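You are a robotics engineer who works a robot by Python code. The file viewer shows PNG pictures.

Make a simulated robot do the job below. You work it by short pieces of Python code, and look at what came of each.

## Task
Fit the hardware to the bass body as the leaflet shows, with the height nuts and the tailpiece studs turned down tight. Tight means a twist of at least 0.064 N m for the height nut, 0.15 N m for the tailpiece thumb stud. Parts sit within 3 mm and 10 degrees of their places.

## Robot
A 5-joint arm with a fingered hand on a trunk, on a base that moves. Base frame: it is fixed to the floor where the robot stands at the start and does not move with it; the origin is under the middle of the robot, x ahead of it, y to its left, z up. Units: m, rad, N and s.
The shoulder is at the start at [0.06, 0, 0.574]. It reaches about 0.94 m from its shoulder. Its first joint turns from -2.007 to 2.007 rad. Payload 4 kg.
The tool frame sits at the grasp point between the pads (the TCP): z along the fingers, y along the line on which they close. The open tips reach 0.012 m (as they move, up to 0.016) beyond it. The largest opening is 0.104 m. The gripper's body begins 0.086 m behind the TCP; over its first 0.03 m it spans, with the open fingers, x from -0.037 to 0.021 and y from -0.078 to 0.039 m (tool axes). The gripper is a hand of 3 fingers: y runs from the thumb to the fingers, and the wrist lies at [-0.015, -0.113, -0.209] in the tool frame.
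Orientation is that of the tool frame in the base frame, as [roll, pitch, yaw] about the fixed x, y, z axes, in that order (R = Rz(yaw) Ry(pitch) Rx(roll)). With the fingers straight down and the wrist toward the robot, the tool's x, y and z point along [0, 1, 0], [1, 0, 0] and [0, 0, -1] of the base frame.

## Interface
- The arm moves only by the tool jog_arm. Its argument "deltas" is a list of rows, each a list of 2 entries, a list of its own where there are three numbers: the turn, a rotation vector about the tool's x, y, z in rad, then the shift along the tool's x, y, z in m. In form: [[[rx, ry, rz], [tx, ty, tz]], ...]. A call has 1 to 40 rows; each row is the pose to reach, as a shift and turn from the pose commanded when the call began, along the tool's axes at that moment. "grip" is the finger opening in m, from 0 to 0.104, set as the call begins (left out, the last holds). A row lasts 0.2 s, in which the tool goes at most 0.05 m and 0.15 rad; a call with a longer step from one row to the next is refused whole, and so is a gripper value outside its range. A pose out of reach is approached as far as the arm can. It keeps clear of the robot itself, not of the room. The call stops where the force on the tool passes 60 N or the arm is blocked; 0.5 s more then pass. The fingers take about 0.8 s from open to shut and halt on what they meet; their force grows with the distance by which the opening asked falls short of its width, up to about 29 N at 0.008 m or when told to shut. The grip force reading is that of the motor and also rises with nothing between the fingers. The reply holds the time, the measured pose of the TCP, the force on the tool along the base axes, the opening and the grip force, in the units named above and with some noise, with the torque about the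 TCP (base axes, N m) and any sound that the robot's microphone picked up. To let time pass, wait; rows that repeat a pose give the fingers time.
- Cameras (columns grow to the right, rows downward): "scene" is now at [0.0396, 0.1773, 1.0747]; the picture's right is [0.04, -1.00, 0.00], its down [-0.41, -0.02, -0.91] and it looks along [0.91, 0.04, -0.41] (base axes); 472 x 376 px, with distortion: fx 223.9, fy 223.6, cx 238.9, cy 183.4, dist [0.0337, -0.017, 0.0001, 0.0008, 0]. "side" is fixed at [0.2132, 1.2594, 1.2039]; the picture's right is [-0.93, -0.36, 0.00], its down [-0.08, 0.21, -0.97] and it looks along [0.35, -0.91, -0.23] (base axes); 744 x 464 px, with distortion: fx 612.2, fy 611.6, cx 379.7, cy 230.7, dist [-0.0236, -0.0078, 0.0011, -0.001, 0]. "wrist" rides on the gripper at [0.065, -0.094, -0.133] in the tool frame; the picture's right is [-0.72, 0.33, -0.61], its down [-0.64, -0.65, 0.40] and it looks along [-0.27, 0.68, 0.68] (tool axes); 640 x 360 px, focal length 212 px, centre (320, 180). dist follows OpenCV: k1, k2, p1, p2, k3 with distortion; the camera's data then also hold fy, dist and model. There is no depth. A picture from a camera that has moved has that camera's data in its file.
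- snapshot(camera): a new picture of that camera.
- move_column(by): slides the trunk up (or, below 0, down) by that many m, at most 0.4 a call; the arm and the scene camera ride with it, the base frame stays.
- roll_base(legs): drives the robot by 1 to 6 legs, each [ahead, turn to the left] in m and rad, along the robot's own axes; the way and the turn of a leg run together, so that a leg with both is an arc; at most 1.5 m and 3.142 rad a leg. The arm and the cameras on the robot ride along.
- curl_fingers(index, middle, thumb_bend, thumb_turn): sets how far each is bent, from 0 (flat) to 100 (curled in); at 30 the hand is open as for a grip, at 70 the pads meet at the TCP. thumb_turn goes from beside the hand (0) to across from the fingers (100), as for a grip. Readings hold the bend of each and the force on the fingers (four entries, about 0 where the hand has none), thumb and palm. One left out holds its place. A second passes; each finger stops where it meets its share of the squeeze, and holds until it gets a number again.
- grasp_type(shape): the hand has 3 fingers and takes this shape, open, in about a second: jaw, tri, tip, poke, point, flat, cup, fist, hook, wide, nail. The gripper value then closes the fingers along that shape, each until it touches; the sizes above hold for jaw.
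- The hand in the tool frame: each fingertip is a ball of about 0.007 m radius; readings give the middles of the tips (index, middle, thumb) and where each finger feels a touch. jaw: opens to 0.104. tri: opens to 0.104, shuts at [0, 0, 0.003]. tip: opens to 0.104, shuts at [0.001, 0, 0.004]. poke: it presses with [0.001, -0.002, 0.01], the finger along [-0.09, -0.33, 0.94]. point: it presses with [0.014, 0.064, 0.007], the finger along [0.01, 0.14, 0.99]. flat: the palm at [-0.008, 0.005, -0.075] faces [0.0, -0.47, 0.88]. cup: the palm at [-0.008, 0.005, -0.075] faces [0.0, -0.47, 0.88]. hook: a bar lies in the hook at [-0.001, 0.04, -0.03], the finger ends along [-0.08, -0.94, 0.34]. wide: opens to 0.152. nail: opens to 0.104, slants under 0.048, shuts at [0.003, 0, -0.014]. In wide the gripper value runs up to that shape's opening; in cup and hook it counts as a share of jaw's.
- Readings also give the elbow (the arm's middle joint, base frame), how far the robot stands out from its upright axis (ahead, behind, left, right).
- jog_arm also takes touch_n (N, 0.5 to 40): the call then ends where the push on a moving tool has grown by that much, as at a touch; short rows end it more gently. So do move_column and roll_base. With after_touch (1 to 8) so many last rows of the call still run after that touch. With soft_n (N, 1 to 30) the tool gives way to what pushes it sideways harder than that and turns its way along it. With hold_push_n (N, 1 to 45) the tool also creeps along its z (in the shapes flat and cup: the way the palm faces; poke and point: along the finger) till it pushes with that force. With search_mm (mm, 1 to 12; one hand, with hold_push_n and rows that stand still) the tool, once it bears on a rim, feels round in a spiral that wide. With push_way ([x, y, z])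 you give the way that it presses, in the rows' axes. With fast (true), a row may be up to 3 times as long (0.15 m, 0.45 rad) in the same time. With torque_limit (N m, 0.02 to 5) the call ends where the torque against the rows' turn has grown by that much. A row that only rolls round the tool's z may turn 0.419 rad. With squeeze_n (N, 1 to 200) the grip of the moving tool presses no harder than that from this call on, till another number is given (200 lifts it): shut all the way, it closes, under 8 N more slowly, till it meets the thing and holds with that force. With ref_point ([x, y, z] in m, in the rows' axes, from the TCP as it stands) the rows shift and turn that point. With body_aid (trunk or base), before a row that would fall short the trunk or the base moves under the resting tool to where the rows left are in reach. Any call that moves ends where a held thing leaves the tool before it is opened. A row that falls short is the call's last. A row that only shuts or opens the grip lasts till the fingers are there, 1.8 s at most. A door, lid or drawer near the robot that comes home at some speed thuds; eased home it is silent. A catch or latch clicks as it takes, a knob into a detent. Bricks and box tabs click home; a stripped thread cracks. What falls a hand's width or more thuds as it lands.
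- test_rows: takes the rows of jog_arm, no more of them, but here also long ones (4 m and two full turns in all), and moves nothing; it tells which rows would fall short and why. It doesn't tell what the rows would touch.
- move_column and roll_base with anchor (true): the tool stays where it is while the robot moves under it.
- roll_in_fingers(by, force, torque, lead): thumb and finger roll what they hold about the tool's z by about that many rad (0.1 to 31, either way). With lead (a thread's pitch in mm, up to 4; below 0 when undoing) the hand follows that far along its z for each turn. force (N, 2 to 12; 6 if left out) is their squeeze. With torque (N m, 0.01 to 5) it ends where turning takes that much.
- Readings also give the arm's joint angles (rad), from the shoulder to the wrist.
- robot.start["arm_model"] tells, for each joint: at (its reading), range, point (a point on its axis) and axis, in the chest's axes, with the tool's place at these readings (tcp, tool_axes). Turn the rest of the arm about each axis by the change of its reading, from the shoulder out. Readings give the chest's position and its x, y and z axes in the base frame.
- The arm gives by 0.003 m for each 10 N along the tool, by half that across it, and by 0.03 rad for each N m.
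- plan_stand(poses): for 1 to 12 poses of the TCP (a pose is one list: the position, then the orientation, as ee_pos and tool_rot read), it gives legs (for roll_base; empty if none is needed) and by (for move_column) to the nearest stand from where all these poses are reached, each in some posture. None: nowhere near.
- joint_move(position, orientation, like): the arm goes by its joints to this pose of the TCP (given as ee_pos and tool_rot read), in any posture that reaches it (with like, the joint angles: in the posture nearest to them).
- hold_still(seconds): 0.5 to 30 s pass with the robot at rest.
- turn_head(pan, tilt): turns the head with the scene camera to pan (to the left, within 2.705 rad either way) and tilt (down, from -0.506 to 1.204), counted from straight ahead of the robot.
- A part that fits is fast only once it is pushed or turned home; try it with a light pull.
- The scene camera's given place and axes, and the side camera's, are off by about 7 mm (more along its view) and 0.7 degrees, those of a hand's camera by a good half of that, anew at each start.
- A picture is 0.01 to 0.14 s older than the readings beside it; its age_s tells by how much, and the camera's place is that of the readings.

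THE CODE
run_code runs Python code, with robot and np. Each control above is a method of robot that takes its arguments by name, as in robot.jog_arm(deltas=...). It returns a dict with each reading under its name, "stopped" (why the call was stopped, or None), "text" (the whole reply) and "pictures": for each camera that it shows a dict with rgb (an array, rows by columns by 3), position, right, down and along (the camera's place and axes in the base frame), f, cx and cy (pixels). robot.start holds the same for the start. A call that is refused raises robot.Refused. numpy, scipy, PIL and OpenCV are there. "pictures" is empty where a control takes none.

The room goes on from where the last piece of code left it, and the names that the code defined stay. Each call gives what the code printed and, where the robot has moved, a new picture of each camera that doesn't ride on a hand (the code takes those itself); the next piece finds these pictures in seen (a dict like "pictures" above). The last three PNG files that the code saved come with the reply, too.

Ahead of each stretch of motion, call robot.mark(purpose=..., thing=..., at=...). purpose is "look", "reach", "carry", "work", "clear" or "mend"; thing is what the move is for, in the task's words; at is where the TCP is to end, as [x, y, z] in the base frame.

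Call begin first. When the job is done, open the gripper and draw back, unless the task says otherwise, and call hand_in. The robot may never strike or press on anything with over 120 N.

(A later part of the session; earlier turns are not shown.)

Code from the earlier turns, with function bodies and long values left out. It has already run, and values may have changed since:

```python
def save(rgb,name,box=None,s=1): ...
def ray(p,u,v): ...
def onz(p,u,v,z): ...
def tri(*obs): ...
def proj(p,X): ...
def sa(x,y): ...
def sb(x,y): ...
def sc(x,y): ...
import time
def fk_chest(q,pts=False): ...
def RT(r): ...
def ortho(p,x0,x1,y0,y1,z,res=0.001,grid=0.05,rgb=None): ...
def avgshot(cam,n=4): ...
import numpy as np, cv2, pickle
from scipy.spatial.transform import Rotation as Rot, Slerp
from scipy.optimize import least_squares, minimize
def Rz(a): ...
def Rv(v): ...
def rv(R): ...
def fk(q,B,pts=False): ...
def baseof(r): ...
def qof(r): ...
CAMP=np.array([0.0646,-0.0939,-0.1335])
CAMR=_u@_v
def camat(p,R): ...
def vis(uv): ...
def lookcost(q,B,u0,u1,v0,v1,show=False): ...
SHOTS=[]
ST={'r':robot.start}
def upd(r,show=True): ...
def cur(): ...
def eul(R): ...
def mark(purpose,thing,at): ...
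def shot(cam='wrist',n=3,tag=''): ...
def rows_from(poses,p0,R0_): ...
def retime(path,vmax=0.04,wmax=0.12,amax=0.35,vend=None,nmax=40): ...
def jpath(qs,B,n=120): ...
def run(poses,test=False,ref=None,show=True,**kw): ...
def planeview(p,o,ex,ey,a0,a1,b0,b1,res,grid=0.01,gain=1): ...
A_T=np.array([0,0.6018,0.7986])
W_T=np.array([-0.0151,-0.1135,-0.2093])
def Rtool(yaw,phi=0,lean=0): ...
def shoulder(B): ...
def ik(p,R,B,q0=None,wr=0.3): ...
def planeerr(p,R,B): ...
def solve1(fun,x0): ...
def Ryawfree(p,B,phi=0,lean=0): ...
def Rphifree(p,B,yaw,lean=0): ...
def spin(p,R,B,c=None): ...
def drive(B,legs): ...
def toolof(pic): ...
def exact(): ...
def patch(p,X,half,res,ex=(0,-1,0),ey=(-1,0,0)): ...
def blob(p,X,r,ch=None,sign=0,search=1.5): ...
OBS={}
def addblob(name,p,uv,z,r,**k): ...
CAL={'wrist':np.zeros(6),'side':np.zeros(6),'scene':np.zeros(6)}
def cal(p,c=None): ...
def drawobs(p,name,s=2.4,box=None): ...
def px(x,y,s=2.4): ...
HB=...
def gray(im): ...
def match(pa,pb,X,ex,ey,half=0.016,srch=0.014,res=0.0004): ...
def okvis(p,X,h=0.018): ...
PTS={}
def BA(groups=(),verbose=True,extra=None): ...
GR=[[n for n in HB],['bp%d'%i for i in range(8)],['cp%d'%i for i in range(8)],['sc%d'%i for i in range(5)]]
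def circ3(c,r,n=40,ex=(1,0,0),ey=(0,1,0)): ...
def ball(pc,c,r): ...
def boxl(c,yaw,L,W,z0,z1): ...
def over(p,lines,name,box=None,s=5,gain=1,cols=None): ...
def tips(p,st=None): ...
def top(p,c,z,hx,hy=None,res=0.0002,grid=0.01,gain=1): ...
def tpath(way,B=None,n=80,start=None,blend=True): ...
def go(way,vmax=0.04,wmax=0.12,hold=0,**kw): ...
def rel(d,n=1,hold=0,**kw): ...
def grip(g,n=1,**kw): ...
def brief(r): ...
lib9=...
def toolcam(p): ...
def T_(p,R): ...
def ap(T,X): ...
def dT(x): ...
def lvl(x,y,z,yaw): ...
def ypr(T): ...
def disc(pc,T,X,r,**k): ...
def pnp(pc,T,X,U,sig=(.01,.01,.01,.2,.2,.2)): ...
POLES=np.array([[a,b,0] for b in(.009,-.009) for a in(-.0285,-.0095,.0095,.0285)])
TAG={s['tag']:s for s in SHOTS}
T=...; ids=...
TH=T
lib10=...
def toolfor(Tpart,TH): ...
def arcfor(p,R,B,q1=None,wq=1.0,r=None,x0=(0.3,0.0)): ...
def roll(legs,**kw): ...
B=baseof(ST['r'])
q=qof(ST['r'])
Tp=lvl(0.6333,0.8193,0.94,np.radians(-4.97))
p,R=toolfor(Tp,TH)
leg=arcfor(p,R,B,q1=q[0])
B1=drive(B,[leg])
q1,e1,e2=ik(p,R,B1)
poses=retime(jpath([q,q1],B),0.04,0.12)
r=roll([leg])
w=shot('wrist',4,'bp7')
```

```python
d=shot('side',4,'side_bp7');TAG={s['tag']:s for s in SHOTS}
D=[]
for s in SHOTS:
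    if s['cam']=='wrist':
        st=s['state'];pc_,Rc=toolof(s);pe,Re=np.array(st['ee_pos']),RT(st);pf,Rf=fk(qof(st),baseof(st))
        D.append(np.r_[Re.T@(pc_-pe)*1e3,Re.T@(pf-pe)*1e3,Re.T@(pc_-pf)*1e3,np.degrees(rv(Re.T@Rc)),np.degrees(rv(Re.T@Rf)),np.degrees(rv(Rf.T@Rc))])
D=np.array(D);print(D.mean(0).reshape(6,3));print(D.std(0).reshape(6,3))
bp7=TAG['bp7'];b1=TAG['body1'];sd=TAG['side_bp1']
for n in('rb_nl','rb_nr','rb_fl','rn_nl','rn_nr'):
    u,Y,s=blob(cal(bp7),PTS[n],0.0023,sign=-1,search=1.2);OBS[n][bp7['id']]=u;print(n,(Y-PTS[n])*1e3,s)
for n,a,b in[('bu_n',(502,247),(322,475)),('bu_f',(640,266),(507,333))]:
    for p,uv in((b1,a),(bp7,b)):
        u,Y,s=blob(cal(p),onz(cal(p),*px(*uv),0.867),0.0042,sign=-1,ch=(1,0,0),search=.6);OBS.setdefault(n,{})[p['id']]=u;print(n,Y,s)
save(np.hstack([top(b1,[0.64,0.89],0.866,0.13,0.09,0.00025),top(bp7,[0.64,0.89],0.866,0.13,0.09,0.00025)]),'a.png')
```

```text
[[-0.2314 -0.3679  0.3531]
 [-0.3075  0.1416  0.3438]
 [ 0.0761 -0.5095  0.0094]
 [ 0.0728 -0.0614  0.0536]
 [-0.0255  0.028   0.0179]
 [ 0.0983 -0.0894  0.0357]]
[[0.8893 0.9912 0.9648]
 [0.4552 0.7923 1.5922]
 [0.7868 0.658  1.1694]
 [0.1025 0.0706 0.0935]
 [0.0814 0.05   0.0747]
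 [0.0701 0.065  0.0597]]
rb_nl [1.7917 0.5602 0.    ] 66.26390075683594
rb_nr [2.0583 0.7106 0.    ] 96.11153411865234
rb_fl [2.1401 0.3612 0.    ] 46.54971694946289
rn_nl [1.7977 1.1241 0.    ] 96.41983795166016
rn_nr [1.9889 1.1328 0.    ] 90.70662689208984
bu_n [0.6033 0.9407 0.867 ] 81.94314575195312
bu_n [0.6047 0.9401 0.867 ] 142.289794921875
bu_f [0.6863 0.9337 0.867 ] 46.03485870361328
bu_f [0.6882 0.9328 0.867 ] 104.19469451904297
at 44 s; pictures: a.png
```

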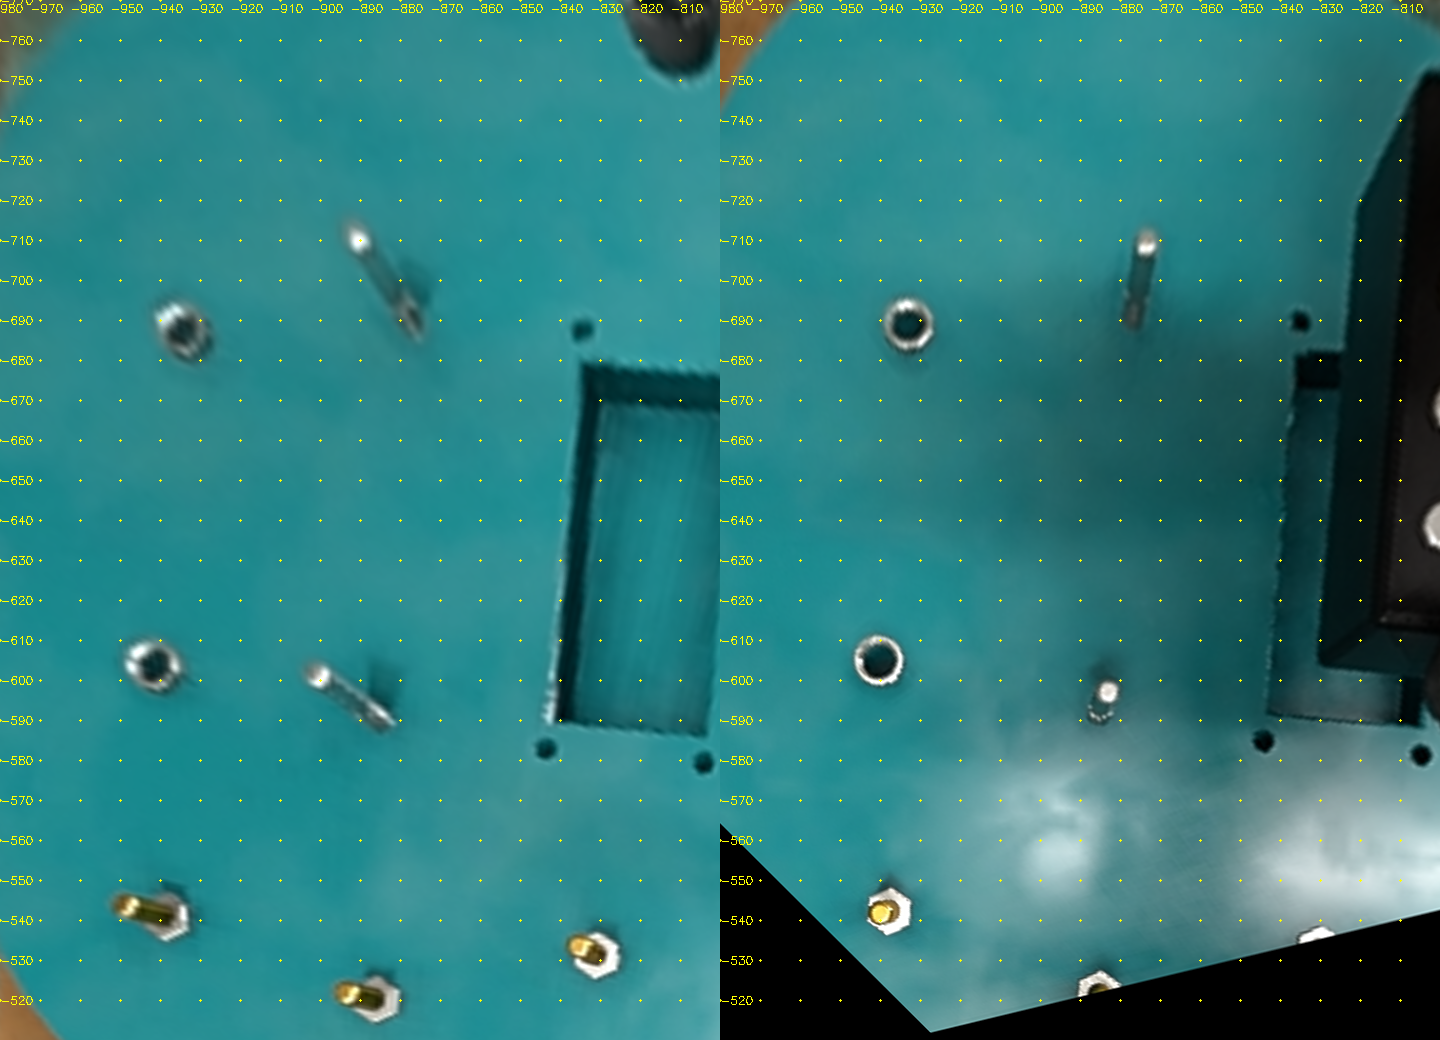

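```python
W_=[s for s in SHOTS if s['cam']=='wrist']
Ps=[];Rs=[]
for s in W_:
    st=s['state'];C=np.array([s['right'],s['down'],s['along']]).T
    for p,R in((np.array(st['ee_pos']),RT(st)),fk(qof(st),baseof(st))): Ps.append(R.T@(s['position']-p));Rs.append(R.T@C)
CAMP=np.mean(Ps,0);u_,_,v_=np.linalg.svd(np.mean(Rs,0));CAMR=u_@v_;print(CAMP)
lib11=r'''
def campose(pic):
    C=np.array([pic['right'],pic['down'],pic['along']]).T;u,_,v=np.linalg.svd(C);R=u@v@CAMR.T
    return np.array(pic['position'])-R@CAMP,R
def fuse(pic,st):
    L=[campose(pic),(np.array(st['ee_pos']),RT(st)),fk(qof(st),baseof(st))];w=np.array([.4,.3,.3])
    u,_,v=np.linalg.svd(sum(a*l[1] for a,l in zip(w,L)))
    return sum(a*l[0] for a,l in zip(w,L)),u@v
def exact(): return fuse(robot.snapshot(camera='wrist')['pictures']['wrist'],ST['r'])
def toolT(s,dx=None):
    if 'Tt' not in s: s['Tt']=T_(*fuse(s,s['state']));s['dx']=np.zeros(6)
    return s['Tt']@dT(s['dx'] if dx is None else dx)
def toolof(s): T=toolT(s);return T[:3,3],T[:3,:3]
def withT(p,T):
    q=dict(p);q['position']=T[:3,3];q['right'],q['down'],q['along']=T[:3,:3].T;return q
def mount(c=None): return T_(CAMP,CAMR)@dT(CAL['wrist'] if c is None else c)
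def cal(p,c=None,dx=None):
    if p['cam']=='wrist': return withT(p,toolT(p,dx)@mount(c))
    C=np.array([p['right'],p['down'],p['along']]).T;u,_,v=np.linalg.svd(C)
    return withT(p,T_(p['position'],u@v)@dT(CAL[p['cam']] if c is None else c))
def toolcam(p): return withT(p,mount())
TIPOBS=[]   # (point in tool frame, pixel, sigma px)
HELD=[]     # (wrist shot id, side shot id, point name): a point seen by both at one moment is simply a point
def BA(groups=(),verbose=True,dists=()):
    names=[n for n,o in OBS.items() if len(o)>1 or any(n in g for g in groups)]
    X0=[]
    for n in names:
        o=OBS[n]
        X0.append(PTS[n] if n in PTS else tri(*[(cal(SHOTS[i]),*u) for i,u in o.items()])[0] if len(o)>1 else onz(cal(SHOTS[list(o)[0]]),*list(o.values())[0],0.86))
    idx={n:k for k,n in enumerate(names)};by={}
    for n in names:
        for i,u in OBS[n].items(): by.setdefault(i,[]).append((idx[n],u))
    by={i:([a for a,_ in L],np.array([u for _,u in L])) for i,L in by.items()}
    ws=[i for i in by if SHOTS[i]['cam']=='wrist'];[toolT(SHOTS[i]) for i in ws]
    o0=12+6*len(ws);sig=np.r_[[.004]*3,[.006]*3,[.006]*3,[.009]*3,np.tile([.0005]*3+[.0008]*3,len(ws))]
    def f(x,split=False):
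        X=x[o0:].reshape(-1,3);out=[];d={}
        for i,(ii,U) in by.items():
            p=SHOTS[i]
            c=cal(p,x[:6],x[12+6*ws.index(i):][:6]) if p['cam']=='wrist' else cal(p,x[6:12])
            e=proj(c,X[ii])-U;d[i]=e;out.append(e.ravel()/0.2)
        c=withT(SHOTS[ws[0]],mount(x[:6]))
        if TIPOBS:
            e=proj(c,[a for a,_,_ in TIPOBS])-np.array([u for _,u,_ in TIPOBS]);d['tips']=e;out.append((e/np.array([[s] for _,_,s in TIPOBS])).ravel())
        if split: return d
        out.append(x[:o0]/sig)
        for g in groups:
            z=X[[idx[n] for n in g if n in idx],2];out.append((z-z.mean())/0.0001)
        out.append(np.array([(np.linalg.norm(X[idx[a]]-X[idx[b]])-L)/0.0001 for a,b,L in dists]))
        return np.concatenate(out)
    x=np.r_[CAL['wrist'],CAL['side'],np.ravel([SHOTS[i]['dx'] for i in ws]),np.ravel(X0)]
    for it in range(4):
        e=f(x)
        if it in(0,2):
            J=np.zeros((len(e),len(x)))
            for k in range(len(x)):
                y=x.copy();y[k]+=1e-6;J[:,k]=(f(y)-e)/1e-6
        w=1/np.sqrt(np.sqrt(1+(e/2)**2));x=x-np.linalg.lstsq(J*w[:,None],e*w,rcond=None)[0]
    CAL['wrist']=x[:6].copy();CAL['side']=x[6:12].copy()
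    for k,i in enumerate(ws): SHOTS[i]['dx']=x[12+6*k:18+6*k].copy()
    for n in names: PTS[n]=x[o0:].reshape(-1,3)[idx[n]].copy()
    if verbose:
        sd_=np.sqrt(np.diag(np.linalg.inv(J.T@J)))
        for k,c in enumerate(['wrist','side']): print(c,CAL[c][:3]*1e3,np.degrees(CAL[c][3:]),'+-',sd_[6*k:6*k+3]*1e3,np.degrees(sd_[6*k+3:6*k+6]))
        print({i:(len(e),round(float(np.sqrt((e**2).mean())),2)) for i,e in f(x,True).items()})
        print('dx mm',{i:(SHOTS[i]['dx'][:3]*1e3).round(1).tolist() for i in ws})
'''
exec(lib11)
# more observations
for tg in('bp2','bp3'):
    for n in('sc1','sc2','sc3','sc4'): OBS[n][TAG[tg]['id']]=blob(cal(TAG[tg]),PTS[n],0.004,sign=-1,search=.8)[0]
sd7=TAG['side_bp7'];Tw=toolT(bp7)@TH
for i in range(8):
    X=ap(Tw,POLES[i]);u,Y,s=blob(cal(sd7),X,0.0036,sign=1,search=1.3)
    if i!=4:
        OBS['hp%d'%i]={sd7['id']:u,bp7['id']:disc(toolcam(bp7),TH,POLES[i],0.0035,sign=1,search=1)[0]};print(i,(Y-X)*1e3,s)
for n in HB:
    u,Y,s=blob(cal(sd7),PTS[n],0.0028,sign=-1,search=1.2)
    if np.linalg.norm(u-OBS[n][sd['id']])<0.6: OBS[n][sd7['id']]=u
DI=[(a+'%d'%i,a+'%d'%(i+2),0.038) for a in('bp','hp') for i in(0,1,5)]+[('bp0','bp3',0.057),('bp4','bp7',0.057),('hp0','hp3',0.057)]
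over(TAG['body1'],[],'a.png',(318,150,368,196),20,1.3)
t0=time.time();BA(GR+[['bu_n','bu_f']]);print(time.time()-t0)
for n in PTS:
    if n[0] not in'Ls' and n[:2] not in('cp',): print(n,PTS[n])
print([round(np.linalg.norm(PTS[a]-PTS[b])*1e3,2) for a,b,L in DI])
```

```text
[ 0.0648 -0.0941 -0.1334]
0 [-1.5016 -1.7957  0.    ] 131.2459259033203
1 [-1.7239 -1.7072  0.    ] 132.64015197753906
2 [-1.7613 -1.6813  0.    ] 115.424072265625
3 [-1.6199 -2.2115  0.    ] 89.34857177734375
5 [-1.8872 -1.4287  0.    ] 126.33712005615234
6 [-1.8617 -1.6897  0.    ] 123.51443481445312
7 [-1.9849 -1.4726  0.    ] 112.72907257080078
wrist [-2.2371  1.0494  4.028 ] [ 0.0364 -0.4083  0.1353] +- [1.1557 1.0706 1.1429] [0.0688 0.0791 0.0555]
side [ 2.3763 -1.7212  3.7558] [-0.3175  0.1561  0.3561] +- [1.4309 1.7358 1.5836] [0.0425 0.0648 0.0608]
{7: (29, 0.07), 10: (17, 0.06), 11: (21, 0.1), 12: (4, 0.05), 14: (4, 0.03), 9: (14, 0.1), 19: (14, 0.07), 20: (17, 0.05), 4: (22, 0.03), 1: (33, 0.07), 3: (21, 0.03)}
dx mm {7: [0.4, -0.2, 0.1], 10: [-0.1, 0.3, 0.1], 12: [-0.2, -0.0, 0.1], 14: [0.2, -0.0, -0.1], 9: [-0.2, 0.2, -0.4], 19: [0.0, -0.3, 0.4], 4: [-0.4, 0.0, 0.0], 3: [0.2, 0.1, -0.1]}
1.5190880298614502
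bp0 [0.6927 0.3867 0.8495]
bp1 [0.7116 0.3867 0.8496]
bp2 [0.7306 0.3866 0.8495]
bp3 [0.7494 0.3867 0.8495]
bp4 [0.6928 0.3687 0.8495]
bp5 [0.7116 0.3688 0.8495]
bp6 [0.7305 0.3688 0.8495]
bp7 [0.7493 0.3688 0.8495]
rb_nl [0.5853 0.8436 0.8666]
rb_nr [0.5818 0.8038 0.8666]
rb_fl [0.6911 0.8343 0.8666]
rb_fr [0.6873 0.7946 0.8666]
rn_nl [0.5775 0.7561 0.8666]
rn_nr [0.5739 0.7163 0.8666]
rn_fl [0.6829 0.7466 0.8666]
rn_fr [0.6791 0.7071 0.8666]
tr_l [0.7182 0.7917 0.8666]
tr_r [0.7144 0.7479 0.8666]
pg_a [0.5497 0.7486 0.8666]
pg_b [0.5248 0.7166 0.8666]
pg_c [0.5337 0.6596 0.8666]
bu_n [0.6052 0.9401 0.869 ]
bu_f [0.6886 0.9328 0.869 ]
hp0 [0.6057 0.8368 0.9426]
hp1 [0.6246 0.835  0.9426]
hp2 [0.6434 0.8333 0.9426]
hp3 [0.6622 0.8316 0.943 ]
hp5 [0.6229 0.8172 0.9425]
hp6 [0.6416 0.8156 0.9428]
hp7 [0.6604 0.8141 0.9428]
[np.float64(37.9), np.float64(37.81), np.float64(37.65), np.float64(37.81), np.float64(37.81), np.float64(37.66), np.float64(56.7), np.float64(56.54), np.float64(56.72)]
at 44 s; pictures: a.png
```

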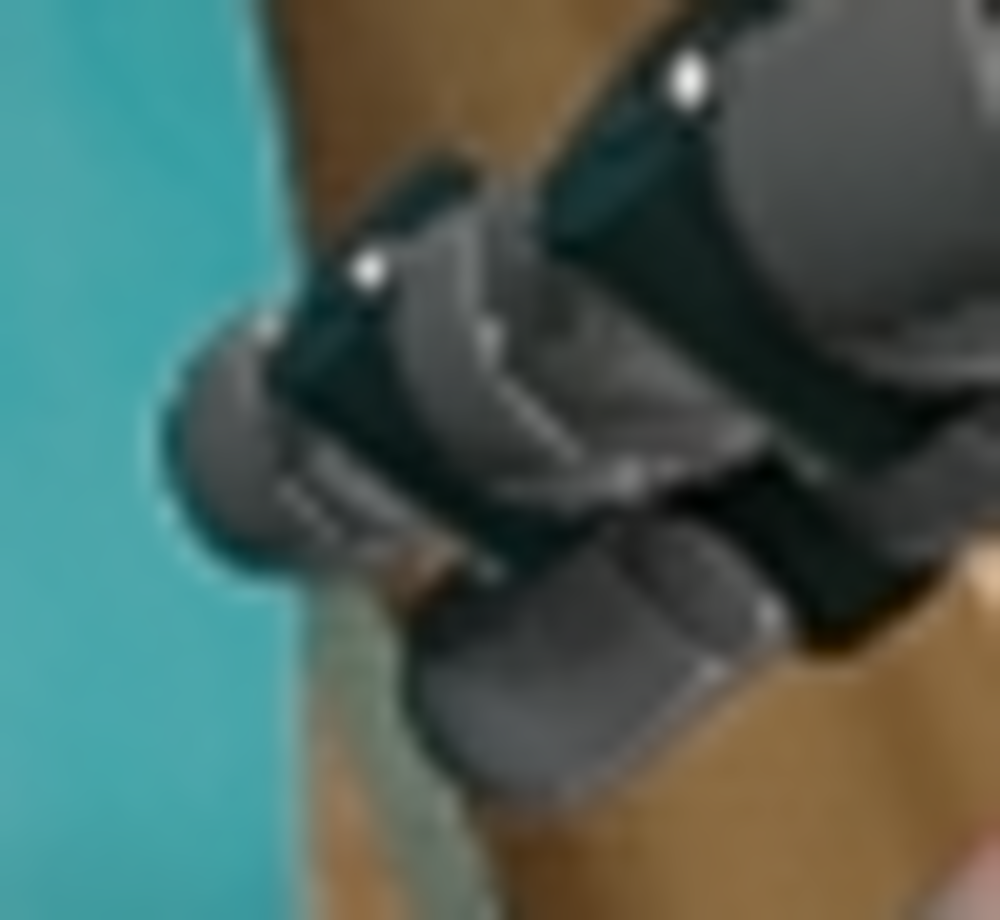

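```python
TIPOBS+=[([0.0059,0.0581,0.0028],np.array([332.5,171.5]),0.5),([-0.0105,0.0586,0.0041],np.array([344.65,183.35]),0.5)]
print(proj(toolcam(b1),[a for a,_,_ in TIPOBS]))
BA(GR+[['bu_n','bu_f']])
lib12=r'''
def bodyframe():
    A=np.array([PTS[n] for n in('rb_nl','rb_nr','rb_fl','rb_fr','rn_nl','rn_nr','rn_fl','rn_fr')])
    ex=(A[[2,3,6,7]]-A[[0,1,4,5]]).mean(0);ey=(A[:4]-A[4:]).mean(0)
    y1=np.arctan2(ex[1],ex[0]);y2=np.arctan2(-ey[0],ey[1]);c=A[:4].mean(0)
    return lvl(*c,(y1+y2)/2),np.degrees([y1,y2])
def edgepts(pc,lines,T,step=0.002,rad=2.0,mask=None,minG=6):
    """points on the model's lines, with the picture's edge found along the normal"""
    from scipy.ndimage import map_coordinates,gaussian_filter
    im=np.asarray(pc['rgb'],np.float32);X=[];U=[];N=[]
    ts=np.arange(-rad-1,rad+1.01,0.25)
    for l in lines:
        l=np.array(l,float);s=np.r_[0,np.cumsum(np.linalg.norm(np.diff(l,axis=0),axis=1))]
        for a in np.arange(step*.75,s[-1]-step*.5,step):
            f=lambda a:np.array([np.interp(a,s,l[:,k]) for k in range(3)])
            u=proj(pc,ap(T,[f(a),f(a-step*.3),f(a+step*.3)]));t=u[2]-u[1]
            if np.linalg.norm(t)<1e-3: continue
            t/=np.linalg.norm(t);n=np.array([-t[1],t[0]])
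            if not(3<u[0,0]<im.shape[1]-4 and 3<u[0,1]<im.shape[0]-4): continue
            if mask is not None and mask[int(round(u[0,1])),int(round(u[0,0]))]: continue
            pr=0
            for k in(-0.8,0,0.8):
                q=u[0]+k*t+ts[:,None]*n;pr=pr+np.stack([map_coordinates(im[:,:,c],[q[:,1],q[:,0]],order=1) for c in range(3)],1)/3
            g=np.linalg.norm(pr[4:]-pr[:-4],axis=1);g=np.convolve(g,[.25,.5,.25],'same');tt=ts[2:-2];i=g[2:-2].argmax()+2
            if g[i]<minG or g[i]<g[i-1] or g[i]<g[i+1]: continue
            d=tt[i]+0.25*0.5*(g[i-1]-g[i+1])/(g[i-1]-2*g[i]+g[i+1]-1e-9)
            X.append(f(a));U.append(u[0]+d*n);N.append(n)
    return np.array(X).reshape(-1,3),np.array(U).reshape(-1,2),np.array(N).reshape(-1,2)
def rect(L,W,z=0,c=(0,0)): return np.array([[c[0]+a*L/2,c[1]+b*W/2,z] for a,b in[(-1,-1),(1,-1),(1,1),(-1,1),(-1,-1)]])
'''
exec(lib12)
TB,yy=bodyframe();print(TB[:3,3],yy)
Ti=np.linalg.inv(TB)
for n in list(HB)+['bu_n','bu_f']: print(n,(ap(Ti,PTS[n])*1e3).round(2))
for p in(b1,sd):
  for cy in(0,-0.088):
    r_=rect(0.091,0.039,0,(0,cy));out=[]
    for k in range(4):
        X,U,N=edgepts(cal(p),[r_[k:k+2]],TB,rad=1.5)
        Y=np.array([ap(Ti,onz(cal(p),*u,TB[2,3])) for u in U]);out.append(np.median(Y[:,(k+1)%2])*1e3 if len(Y) else np.nan)
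    print(p['tag'],cy,np.round(out,2))
POLES=np.array([[a*0.01888,b*0.00893,0] for b in(1,-1) for a in(-1.5,-.5,.5,1.5)])
pc=toolcam(bp7);T=TH
for it in range(2):
    U=np.array([disc(pc,T,POLES[i],0.0035,sign=1,search=1)[0] for i in ids]);T,e,s=pnp(pc,T,POLES[ids],U)
TH=T;Tw=toolT(bp7)@TH;print(TH[:3,3],e,'in body',(Ti@Tw)[:3,3]*1e3,ypr(Ti@Tw))
PK=boxl([0,0],0,0.088,0.036,-0.028,-0.0005)
over(sd7,[ap(Tw,l) for l in PK]+[ap(TB,rect(.091,.039))],'a.png',(70,335,210,464),8,1.7)
over(bp7,[ap(Tw,l) for l in PK]+[ap(TB,rect(.091,.039))],'b.png',(215,160,360,320),7,1.7)
```

```text
[[332.3912 172.3817]
 [343.2199 183.1978]]
wrist [-2.8054  1.4325  4.5925] [ 0.0432 -0.4316  0.1182] +- [0.3906 0.4046 0.8715] [0.0668 0.0671 0.0476]
side [ 2.7018 -0.843   3.8279] [-0.318   0.1359  0.3418] +- [1.1797 1.0114 1.3536] [0.042  0.0521 0.0563]
{7: (29, 0.07), 10: (17, 0.06), 11: (21, 0.1), 12: (4, 0.05), 14: (4, 0.03), 9: (14, 0.1), 19: (14, 0.07), 20: (17, 0.05), 4: (22, 0.03), 1: (33, 0.07), 3: (21, 0.03), 'tips': (2, 0.58)}
dx mm {7: [0.3, -0.1, 0.0], 10: [-0.1, 0.3, 0.1], 12: [-0.2, -0.0, 0.1], 14: [0.3, 0.0, -0.1], 9: [-0.2, 0.2, -0.4], 19: [0.0, -0.3, 0.4], 4: [-0.3, -0.1, 0.0], 3: [0.1, 0.1, -0.1]}
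[0.6363 0.8191 0.8656] [-5.0148 -5.218 ]
rb_nl [-53.07  19.87  -0.01]
rb_nr [-53.01 -20.1   -0.01]
rb_fl [53.13 20.03  0.  ]
rb_fr [ 52.95 -19.8    0.01]
rn_nl [-53.02 -68.08  -0.  ]
rn_nr [ -53.06 -107.99   -0.01]
rn_fl [ 52.86 -68.02  -0.02]
rn_fr [  52.6  -107.76    0.04]
tr_l [ 83.92 -19.97  -0.02]
tr_r [ 84.07 -63.88  -0.01]
pg_a [-80.   -78.04   0.01]
pg_b [-101.96 -112.11   -0.01]
pg_c [ -87.94 -168.14   -0.  ]
bu_n [-41.91 117.76   2.41]
bu_f [ 41.88 118.01   2.43]
body1 0 [-20.36  44.79  18.92 -46.44]
body1 -0.088 [-108.12   44.71  -67.98  -46.48]
side_bp1 0 [-18.53  44.36  20.5  -46.24]
side_bp1 -0.088 [-106.63   44.49  -67.57  -46.18]
[ 0.0003 -0.002  -0.0011] 0.08396962869009847 in body [-3.9775  6.0426 76.39  ] [-0.0637 -0.3119  0.676 ]
at 44 s; pictures: a.png, b.png
```

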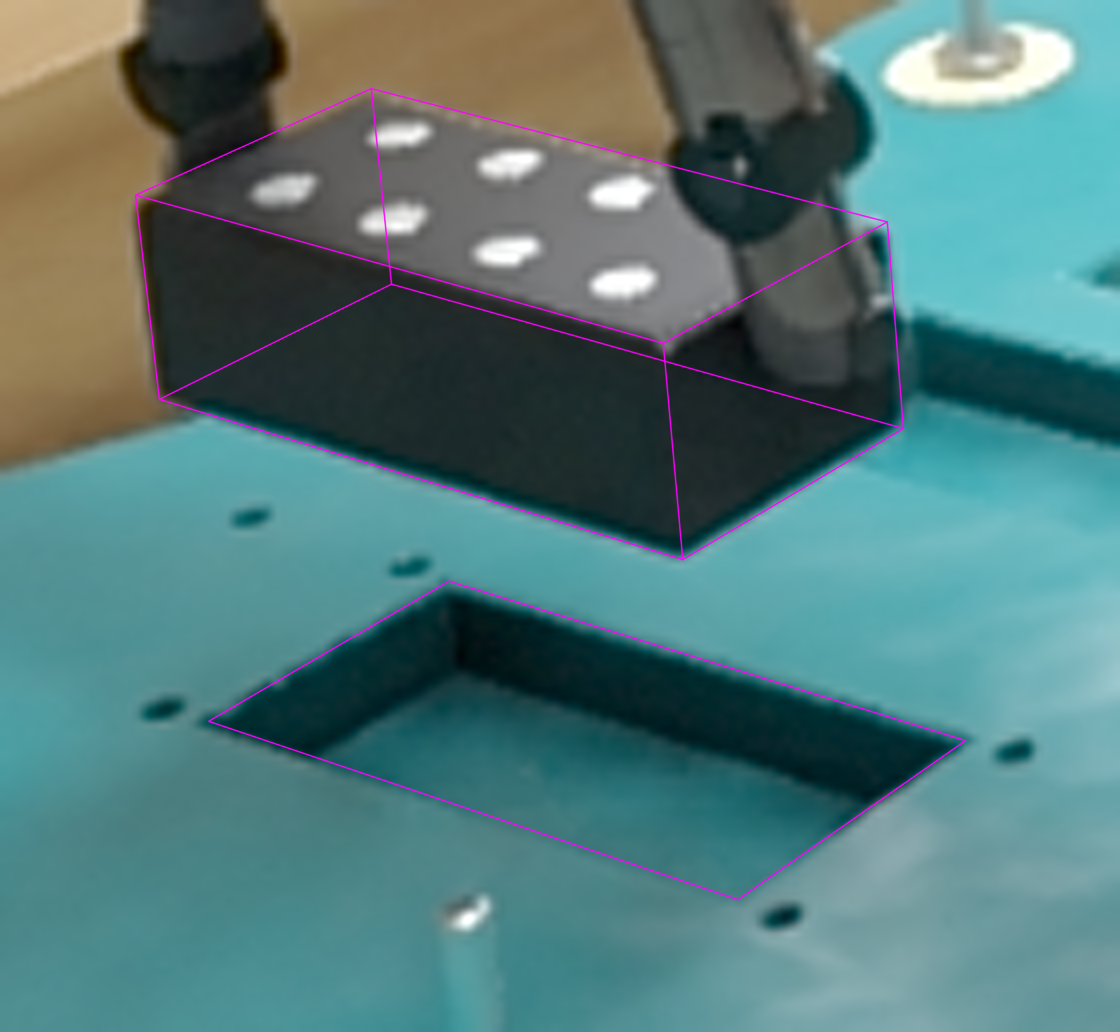

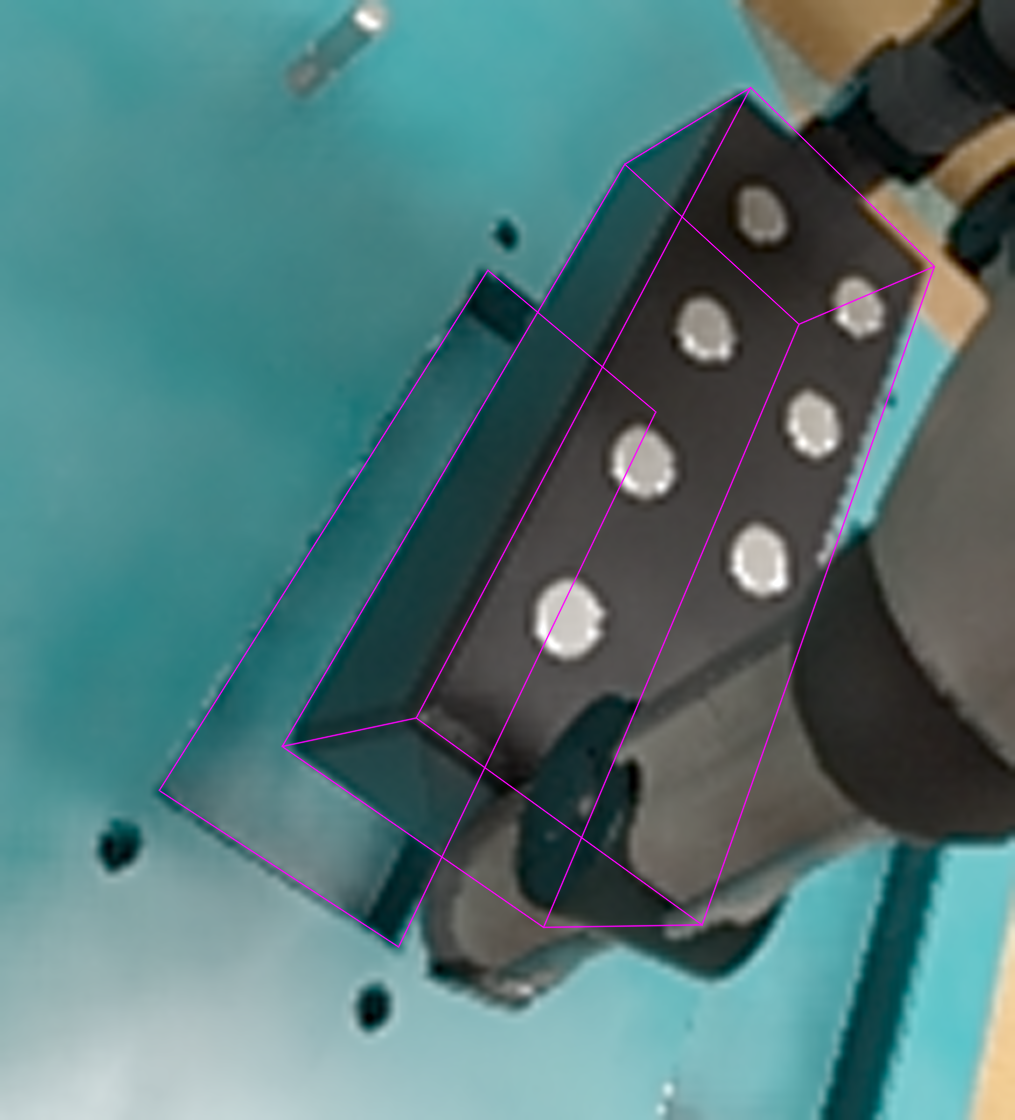

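```python
lib13=r'''
def placepose(Tpart,TH,B=None,cz=0.0,share=0.7,verbose=True):
    """reachable tool pose with the part's point (0,0,cz) in place; the yaw that the base leaves over goes by `share` into a tilt about the arm's line"""
    B=baseof(ST['r']) if B is None else B
    p,R=toolfor(Tpart,TH);c=ap(Tpart,[0,0,cz]);a=R@A_T;u=np.r_[a[:2],0];u/=np.linalg.norm(u)
    t=solve1(lambda t:planeerr(c+Rv(u*t)@(p-c),Rv(u*t)@R,B),0.)*share
    p,R=c+Rv(u*t)@(p-c),Rv(u*t)@R;p,R,y=spin(p,R,B,c)
    if verbose: print('   tilt %.2f yaw %.2f deg left'%(np.degrees(t),np.degrees(y)))
    return p,R
BODY={'rb_nl':(-53,20),'rb_nr':(-53,-20),'rb_fl':(53,20),'rb_fr':(53,-20),'rn_nl':(-53,-68),'rn_nr':(-53,-108),'rn_fl':(53,-68),'rn_fr':(53,-108),'tr_l':(84,-20),'tr_r':(84,-64),'pg_a':(-80,-78),'pg_b':(-102,-112),'pg_c':(-88,-168)}
def locate(w,names,verbose=True,store=True):
    """correct this wrist picture's tool pose by the known marks it shows"""
    X=[];U=[]
    for n in names:
        u=proj(cal(w),PTS[n])
        if not(6<u[0,0]<634 and 6<u[0,1]<354): continue
        if n[:2]=='bu': u,Y,s=blob(cal(w),PTS[n],0.0042,sign=-1,ch=(1,0,0),search=.7)
        else: u,Y,s=blob(cal(w),PTS[n],0.0022,sign=-1,search=1.2)
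        if verbose: print('    ',n,((Y-PTS[n])[:2]*1e3).round(1),round(s))
        if s>12: X.append(PTS[n]);U.append(u);OBS[n][w['id']]=u
    f=lambda x:np.r_[(proj(cal(w,dx=x),X)-np.array(U)).ravel()/0.2,x/np.array([.0006]*3+[.0008]*3)]
    o=least_squares(f,np.zeros(6),loss='soft_l1',x_scale=.001);w['dx']=o.x
    print('   located',len(X),'dx',(o.x[:3]*1e3).round(2),'res',np.abs(f(o.x)[:-6]*.2).max().round(2))
    ST['fix']=(ST['r']['t'],toolof(w))
def exact():
    if ST.get('fix') and ST['fix'][0]==ST['r']['t']: return ST['fix'][1]
    return fuse(robot.snapshot(camera='wrist')['pictures']['wrist'],ST['r'])
def inbody(T):
    M=np.linalg.inv(TB)@T;return 'xyz %s ypr %s'%((M[:3,3]*1e3).round(2),ypr(M).round(2))
'''
exec(lib13)
ST['fix']=(ST['r']['t'],toolof(bp7))
p,R=placepose(TB@lvl(-0.0004,0,0.028+0.005,0),TH,cz=-0.028)
mark('carry','black pickup',p-[0,0,0.019])
r=go([(p+[0,0,0.015],R),(p,R)],vmax=0.015)
w=shot('wrist',4,'bp8');d=shot('side',4,'side_bp8')
locate(w,['rb_nl','rb_fl','bu_n','bu_f','rn_nr'])
Tw=toolT(w)@TH;print(inbody(Tw),inbody(Tw@lvl(0,0,-.028,0)))
over(d,[ap(Tw,l) for l in PK]+[ap(TB,rect(.091,.039))],'a.png',(70,355,210,464),8,1.7)
over(w,[ap(Tw,l) for l in PK]+[ap(TB,rect(.091,.039))],'b.png',(215,160,360,320),7,1.7)
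```

```text
tilt 0.18 yaw 0.12 deg left
t 45.9 F [-0.3, -0.2, -2.4] T [-0.03, -0.05, -0.01] gap 0.0921 gf 12.1 ff [9.9, 0.0, 0.1, 0.1, 9.8] q [ 1.67   0.323  1.861  0.319 -0.075] B [0.0724 0.8281 1.5251 0.9723]
   >> touch: [[0.0013, 0.045, 0.0002], -, [0.0001, -0.0448, 0.0011]]
   at [0.6369 0.8189 0.8973] err mm [-0.917   0.3668 -0.152 ] deg [-0.0169 -0.1825  0.0071]
     rb_nl [-0.8  1. ] 29
     rb_fl [-0.5  0.7] 27
     bu_n [-0.7  0.5] 140
     bu_f [-0.7  0.5] 102
     rn_nr [-0.6  1.1] 79
   located 5 dx [-0.62  0.66 -0.28] res 0.4
xyz [-0.69 -0.4  33.14] ypr [ 0.13 -0.18  0.17] xyz [-0.6  -0.32  5.14] ypr [ 0.13 -0.18  0.17]
at 46 s; pictures: scene, side, a.png, b.png
```

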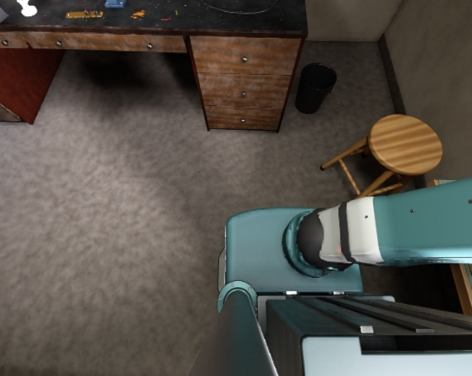

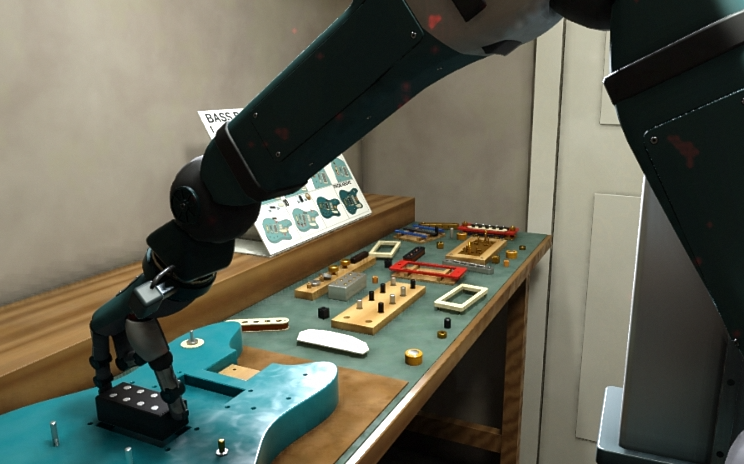

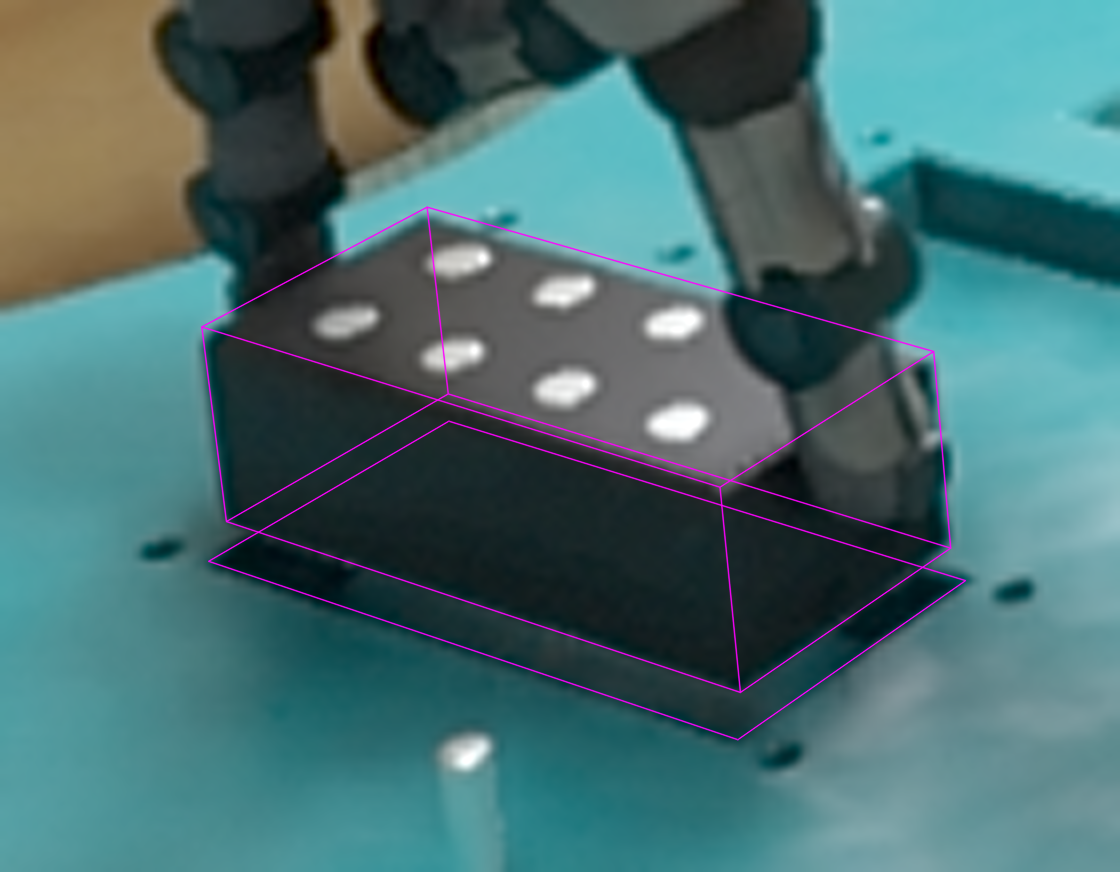

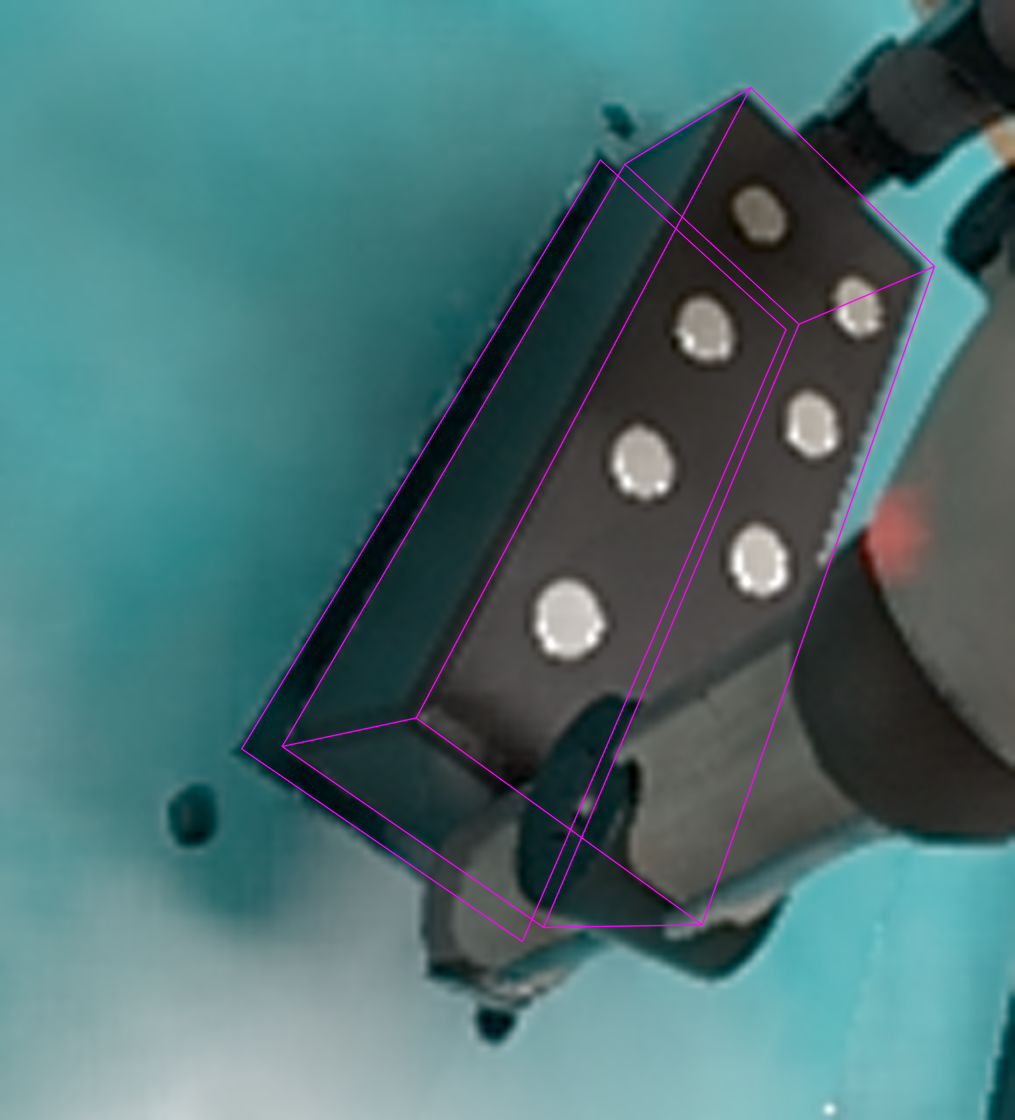

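```python
mark('carry','black pickup',exact()[0]-[0,0,0.019])
r=rel([0.0002,0.0003,-0.023],n=8,touch_n=5)
w=shot('wrist',4,'bp9');d=shot('side',4,'side_bp9')
locate(w,['rb_nl','rb_fl','bu_n','bu_f','rn_nr'])
pc=toolcam(w);T=TH
for it in range(2):
    U=np.array([disc(pc,T,POLES[i],0.0035,sign=1,search=1)[0] for i in ids]);T,e,s=pnp(pc,T,POLES[ids],U)
Tw=toolT(w)@T;print(T[:3,3],inbody(Tw))
over(d,[ap(Tw,l) for l in PK]+[ap(TB,rect(.091,.039))],'a.png',(70,355,210,464),8,1.7)
```

```text
t 48.2 F [-0.3, 0.4, 0.4] T [-0.01, 0.03, 0.02] gap 0.0921 gf 12.1 ff [9.9, 0.1, 0.0, 0.0, 9.8] q [ 1.669  0.353  1.876  0.276 -0.075] B [0.0721 0.8282 1.5251 0.9722]
   >> touch: [[0.0009, 0.0454, 0.0001], -, [0.0011, -0.045, 0.0003]] | stopped in row 8: the force on the tool changed by as much as was asked; the commanded pose now lies on the row's line, as far along as the tool got
   at [0.6384 0.8188 0.8787]
     rb_nl [0.  0.8] 27
     rb_fl [0.3 0.8] 34
     bu_n [0.3 0. ] 129
     bu_f [ 0. -0.] 95
   located 4 dx [-0.29 -0.36 -0.58] res 0.57
[ 0.0006 -0.0022 -0.0016] xyz [-0.35  0.28 15.3 ] ypr [ 0.1  -0.05  0.37]
at 48 s; pictures: scene, side, a.png
```

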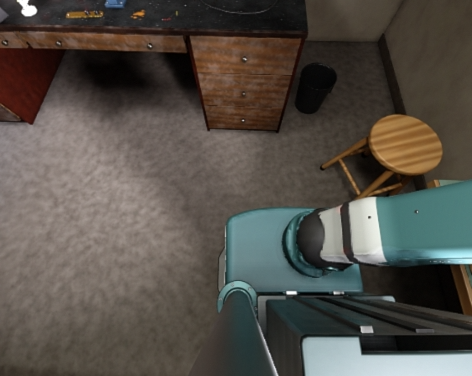

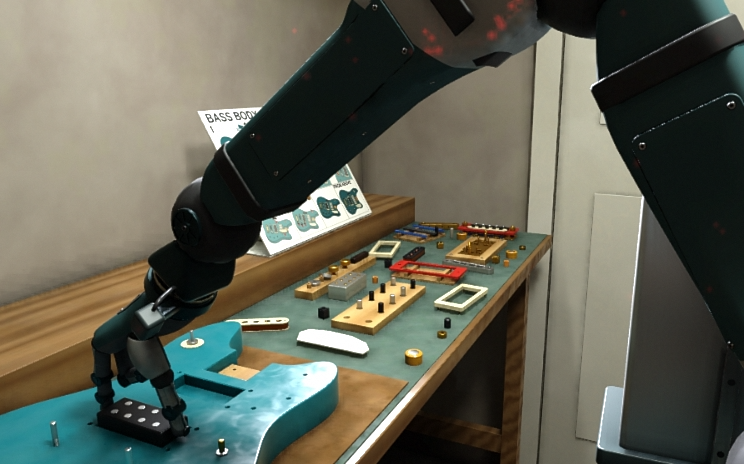

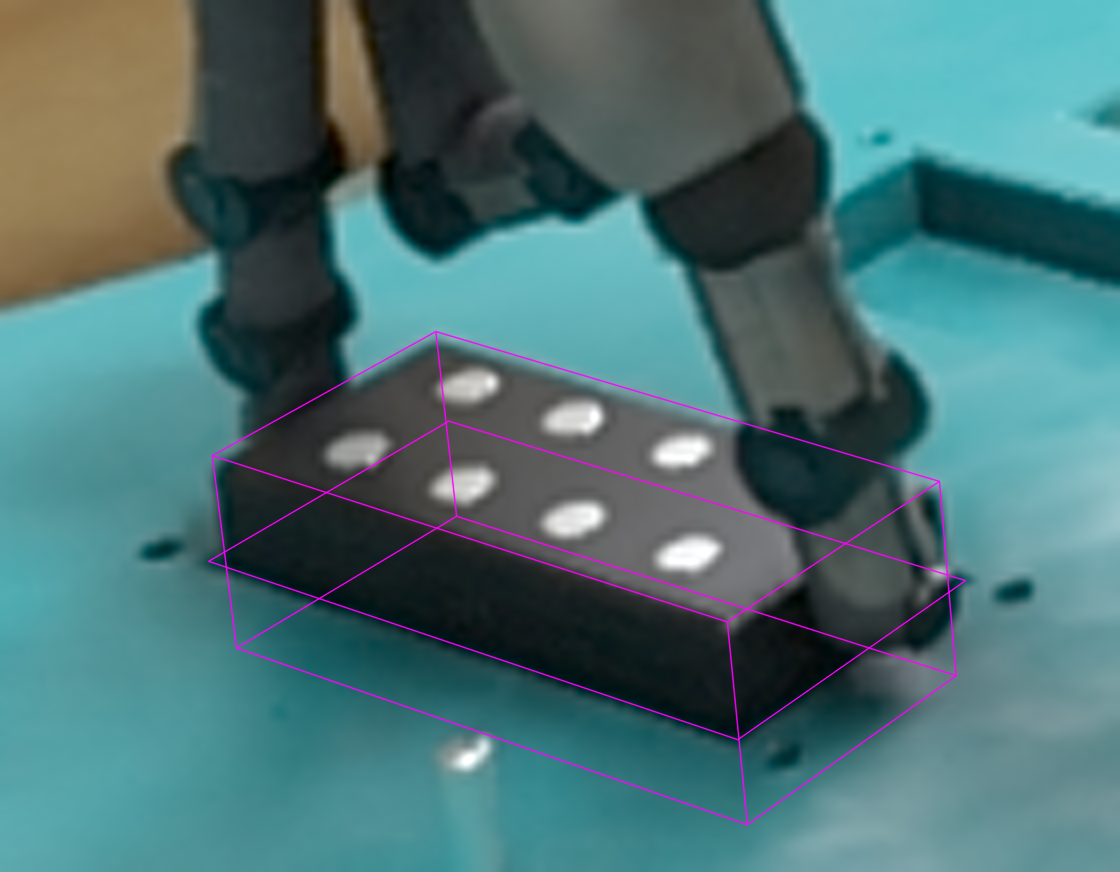

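```python
for dep in(0.013,):
    r_=rect(.091,.039,-dep,(-.0005,-0.0875))
    X,U,N=edgepts(cal(sd),[r_[0:2]*[.6,1,1]],TB,rad=3)
    f=lambda z:((proj(cal(sd),ap(TB,X+[0,0,z[0]]))-U)*N).sum(1)
    print('neck pocket depth',dep-least_squares(f,[0.]).x)
    r_=rect(.091,.039,-dep,(-.0005,0.0005))
    X,U,N=edgepts(cal(sd),[r_[0:2]*[.6,1,1]],TB,rad=3)
    print('bridge pocket depth',dep-least_squares(f,[0.]).x)
print('pickup height',PTS['bp0'][2]-0.8205)
p,R=exact()
mark('clear','black pickup',p+[0,0,0.07])
r=grip(0.1)
r=go([(p+[0,0,0.07],R)],vmax=0.03)
w=shot('wrist',4,'bp10');d=shot('side',4,'side_bp10')
locate(w,['rb_nl','rb_nr','rb_fl','rb_fr','bu_n','bu_f','rn_nr','rn_nl','tr_l'])
for i in range(8):
    for s_ in(w,d):
        u,Y,s=blob(cal(s_),ap(Tw,POLES[i]),0.0035,sign=1,search=1);OBS.setdefault('P%d'%i,{})[s_['id']]=u
GR2=GR+[['bu_n','bu_f']];BA(GR2);TB,yy=bodyframe();Ti=np.linalg.inv(TB)
print(TB[:3,3],yy);print(np.array([ap(Ti,PTS['P%d'%i]) for i in range(8)])*1e3)
save(w['rgb'],'a.png',None,2.2)
```

```text
neck pocket depth [0.0134]
bridge pocket depth [0.0134]
pickup height 0.02806380031645872
t 51.7 F [0.3, 0.0, 0.9] T [0.0, 0.0, 0.04] gap 0.0971 gf 0.0 ff [0.0, 0.1, 0.1, 0.0, 0.0] q [ 1.669  0.353  1.878  0.274 -0.075] B [0.072  0.8281 1.5251 0.9723]
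   >> mean force: [0.49, 0.04, 0.29]
   tips [[0.0003, 0.055, 0.0028], [-0.0093, -0.0039, -0.0481], [0.0004, -0.0568, 0.0021]] ff [0.0, 0.1, 0.1, 0.0, 0.0, 0.0]
t 53.2 F [-0.6, 0.7, -0.2] T [0.01, 0.02, 0.01] gap 0.0951 gf 0.1 ff [0.1, 0.1, 0.1, 0.1, 0.1] q [ 1.669  0.26   1.789  0.454 -0.075] B [0.0721 0.8281 1.5251 0.9723]
   at [0.6377 0.8186 0.9491] err mm [-0.3564  0.0569 -0.1632] deg [-0.0734 -0.029   0.0387]
     rb_nl [0.1 0.4] 60
     rb_nr [0.  0.3] 88
     rb_fl [-0.2  0.1] 40
     rb_fr [ 0.9 -0.4] 29
     bu_n [-0.1 -0. ] 137
     bu_f [-0.2  0.1] 102
     rn_nr [0.1 0.2] 88
     rn_nl [0.1 0.4] 98
     tr_l [-0.2  0.1] 42
   located 9 dx [-0.16 -0.05 -0.23] res 0.61
wrist [-2.7804  1.2937  4.9569] [ 0.017  -0.4426  0.1025] +- [0.3832 0.3941 0.8006] [0.0626 0.0631 0.0443]
side [ 2.6113 -0.2562  3.4921] [-0.3036  0.1296  0.3519] +- [1.0893 0.893  1.2445] [0.0379 0.0485 0.0542]
{7: (29, 0.07), 10: (17, 0.07), 11: (21, 0.1), 12: (4, 0.05), 14: (4, 0.03), 9: (14, 0.11), 19: (14, 0.08), 20: (17, 0.06), 21: (5, 0.06), 23: (4, 0.19), 25: (17, 0.11), 4: (22, 0.03), 1: (33, 0.07), 3: (21, 0.03), 26: (8, 0.03), 'tips': (2, 0.57)}
dx mm {7: [0.2, -0.1, -0.0], 10: [0.0, 0.3, 0.0], 12: [-0.1, 0.0, 0.1], 14: [0.3, -0.0, -0.1], 9: [-0.1, 0.1, -0.4], 19: [0.3, -0.3, 0.8], 21: [-0.4, 0.6, 0.0], 23: [-0.1, -0.4, -0.3], 25: [0.1, -0.1, 0.1], 4: [-0.3, -0.1, 0.0], 3: [0.1, 0.1, -0.2]}
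[0.6366 0.8193 0.8651] [-5.0606 -5.2321]
[[-29.2685   8.6176  14.6103]
 [-10.3824   8.6748  14.6401]
 [  8.6343   8.778   14.4307]
 [ 27.1861   9.0913  14.9227]
 [-29.1668  -9.4074  14.5171]
 [-10.2277  -9.2777  14.5508]
 [  8.5551  -9.0923  14.6901]
 [ 27.3082  -8.8697  14.8404]]
at 53 s; pictures: scene, side, a.png
```

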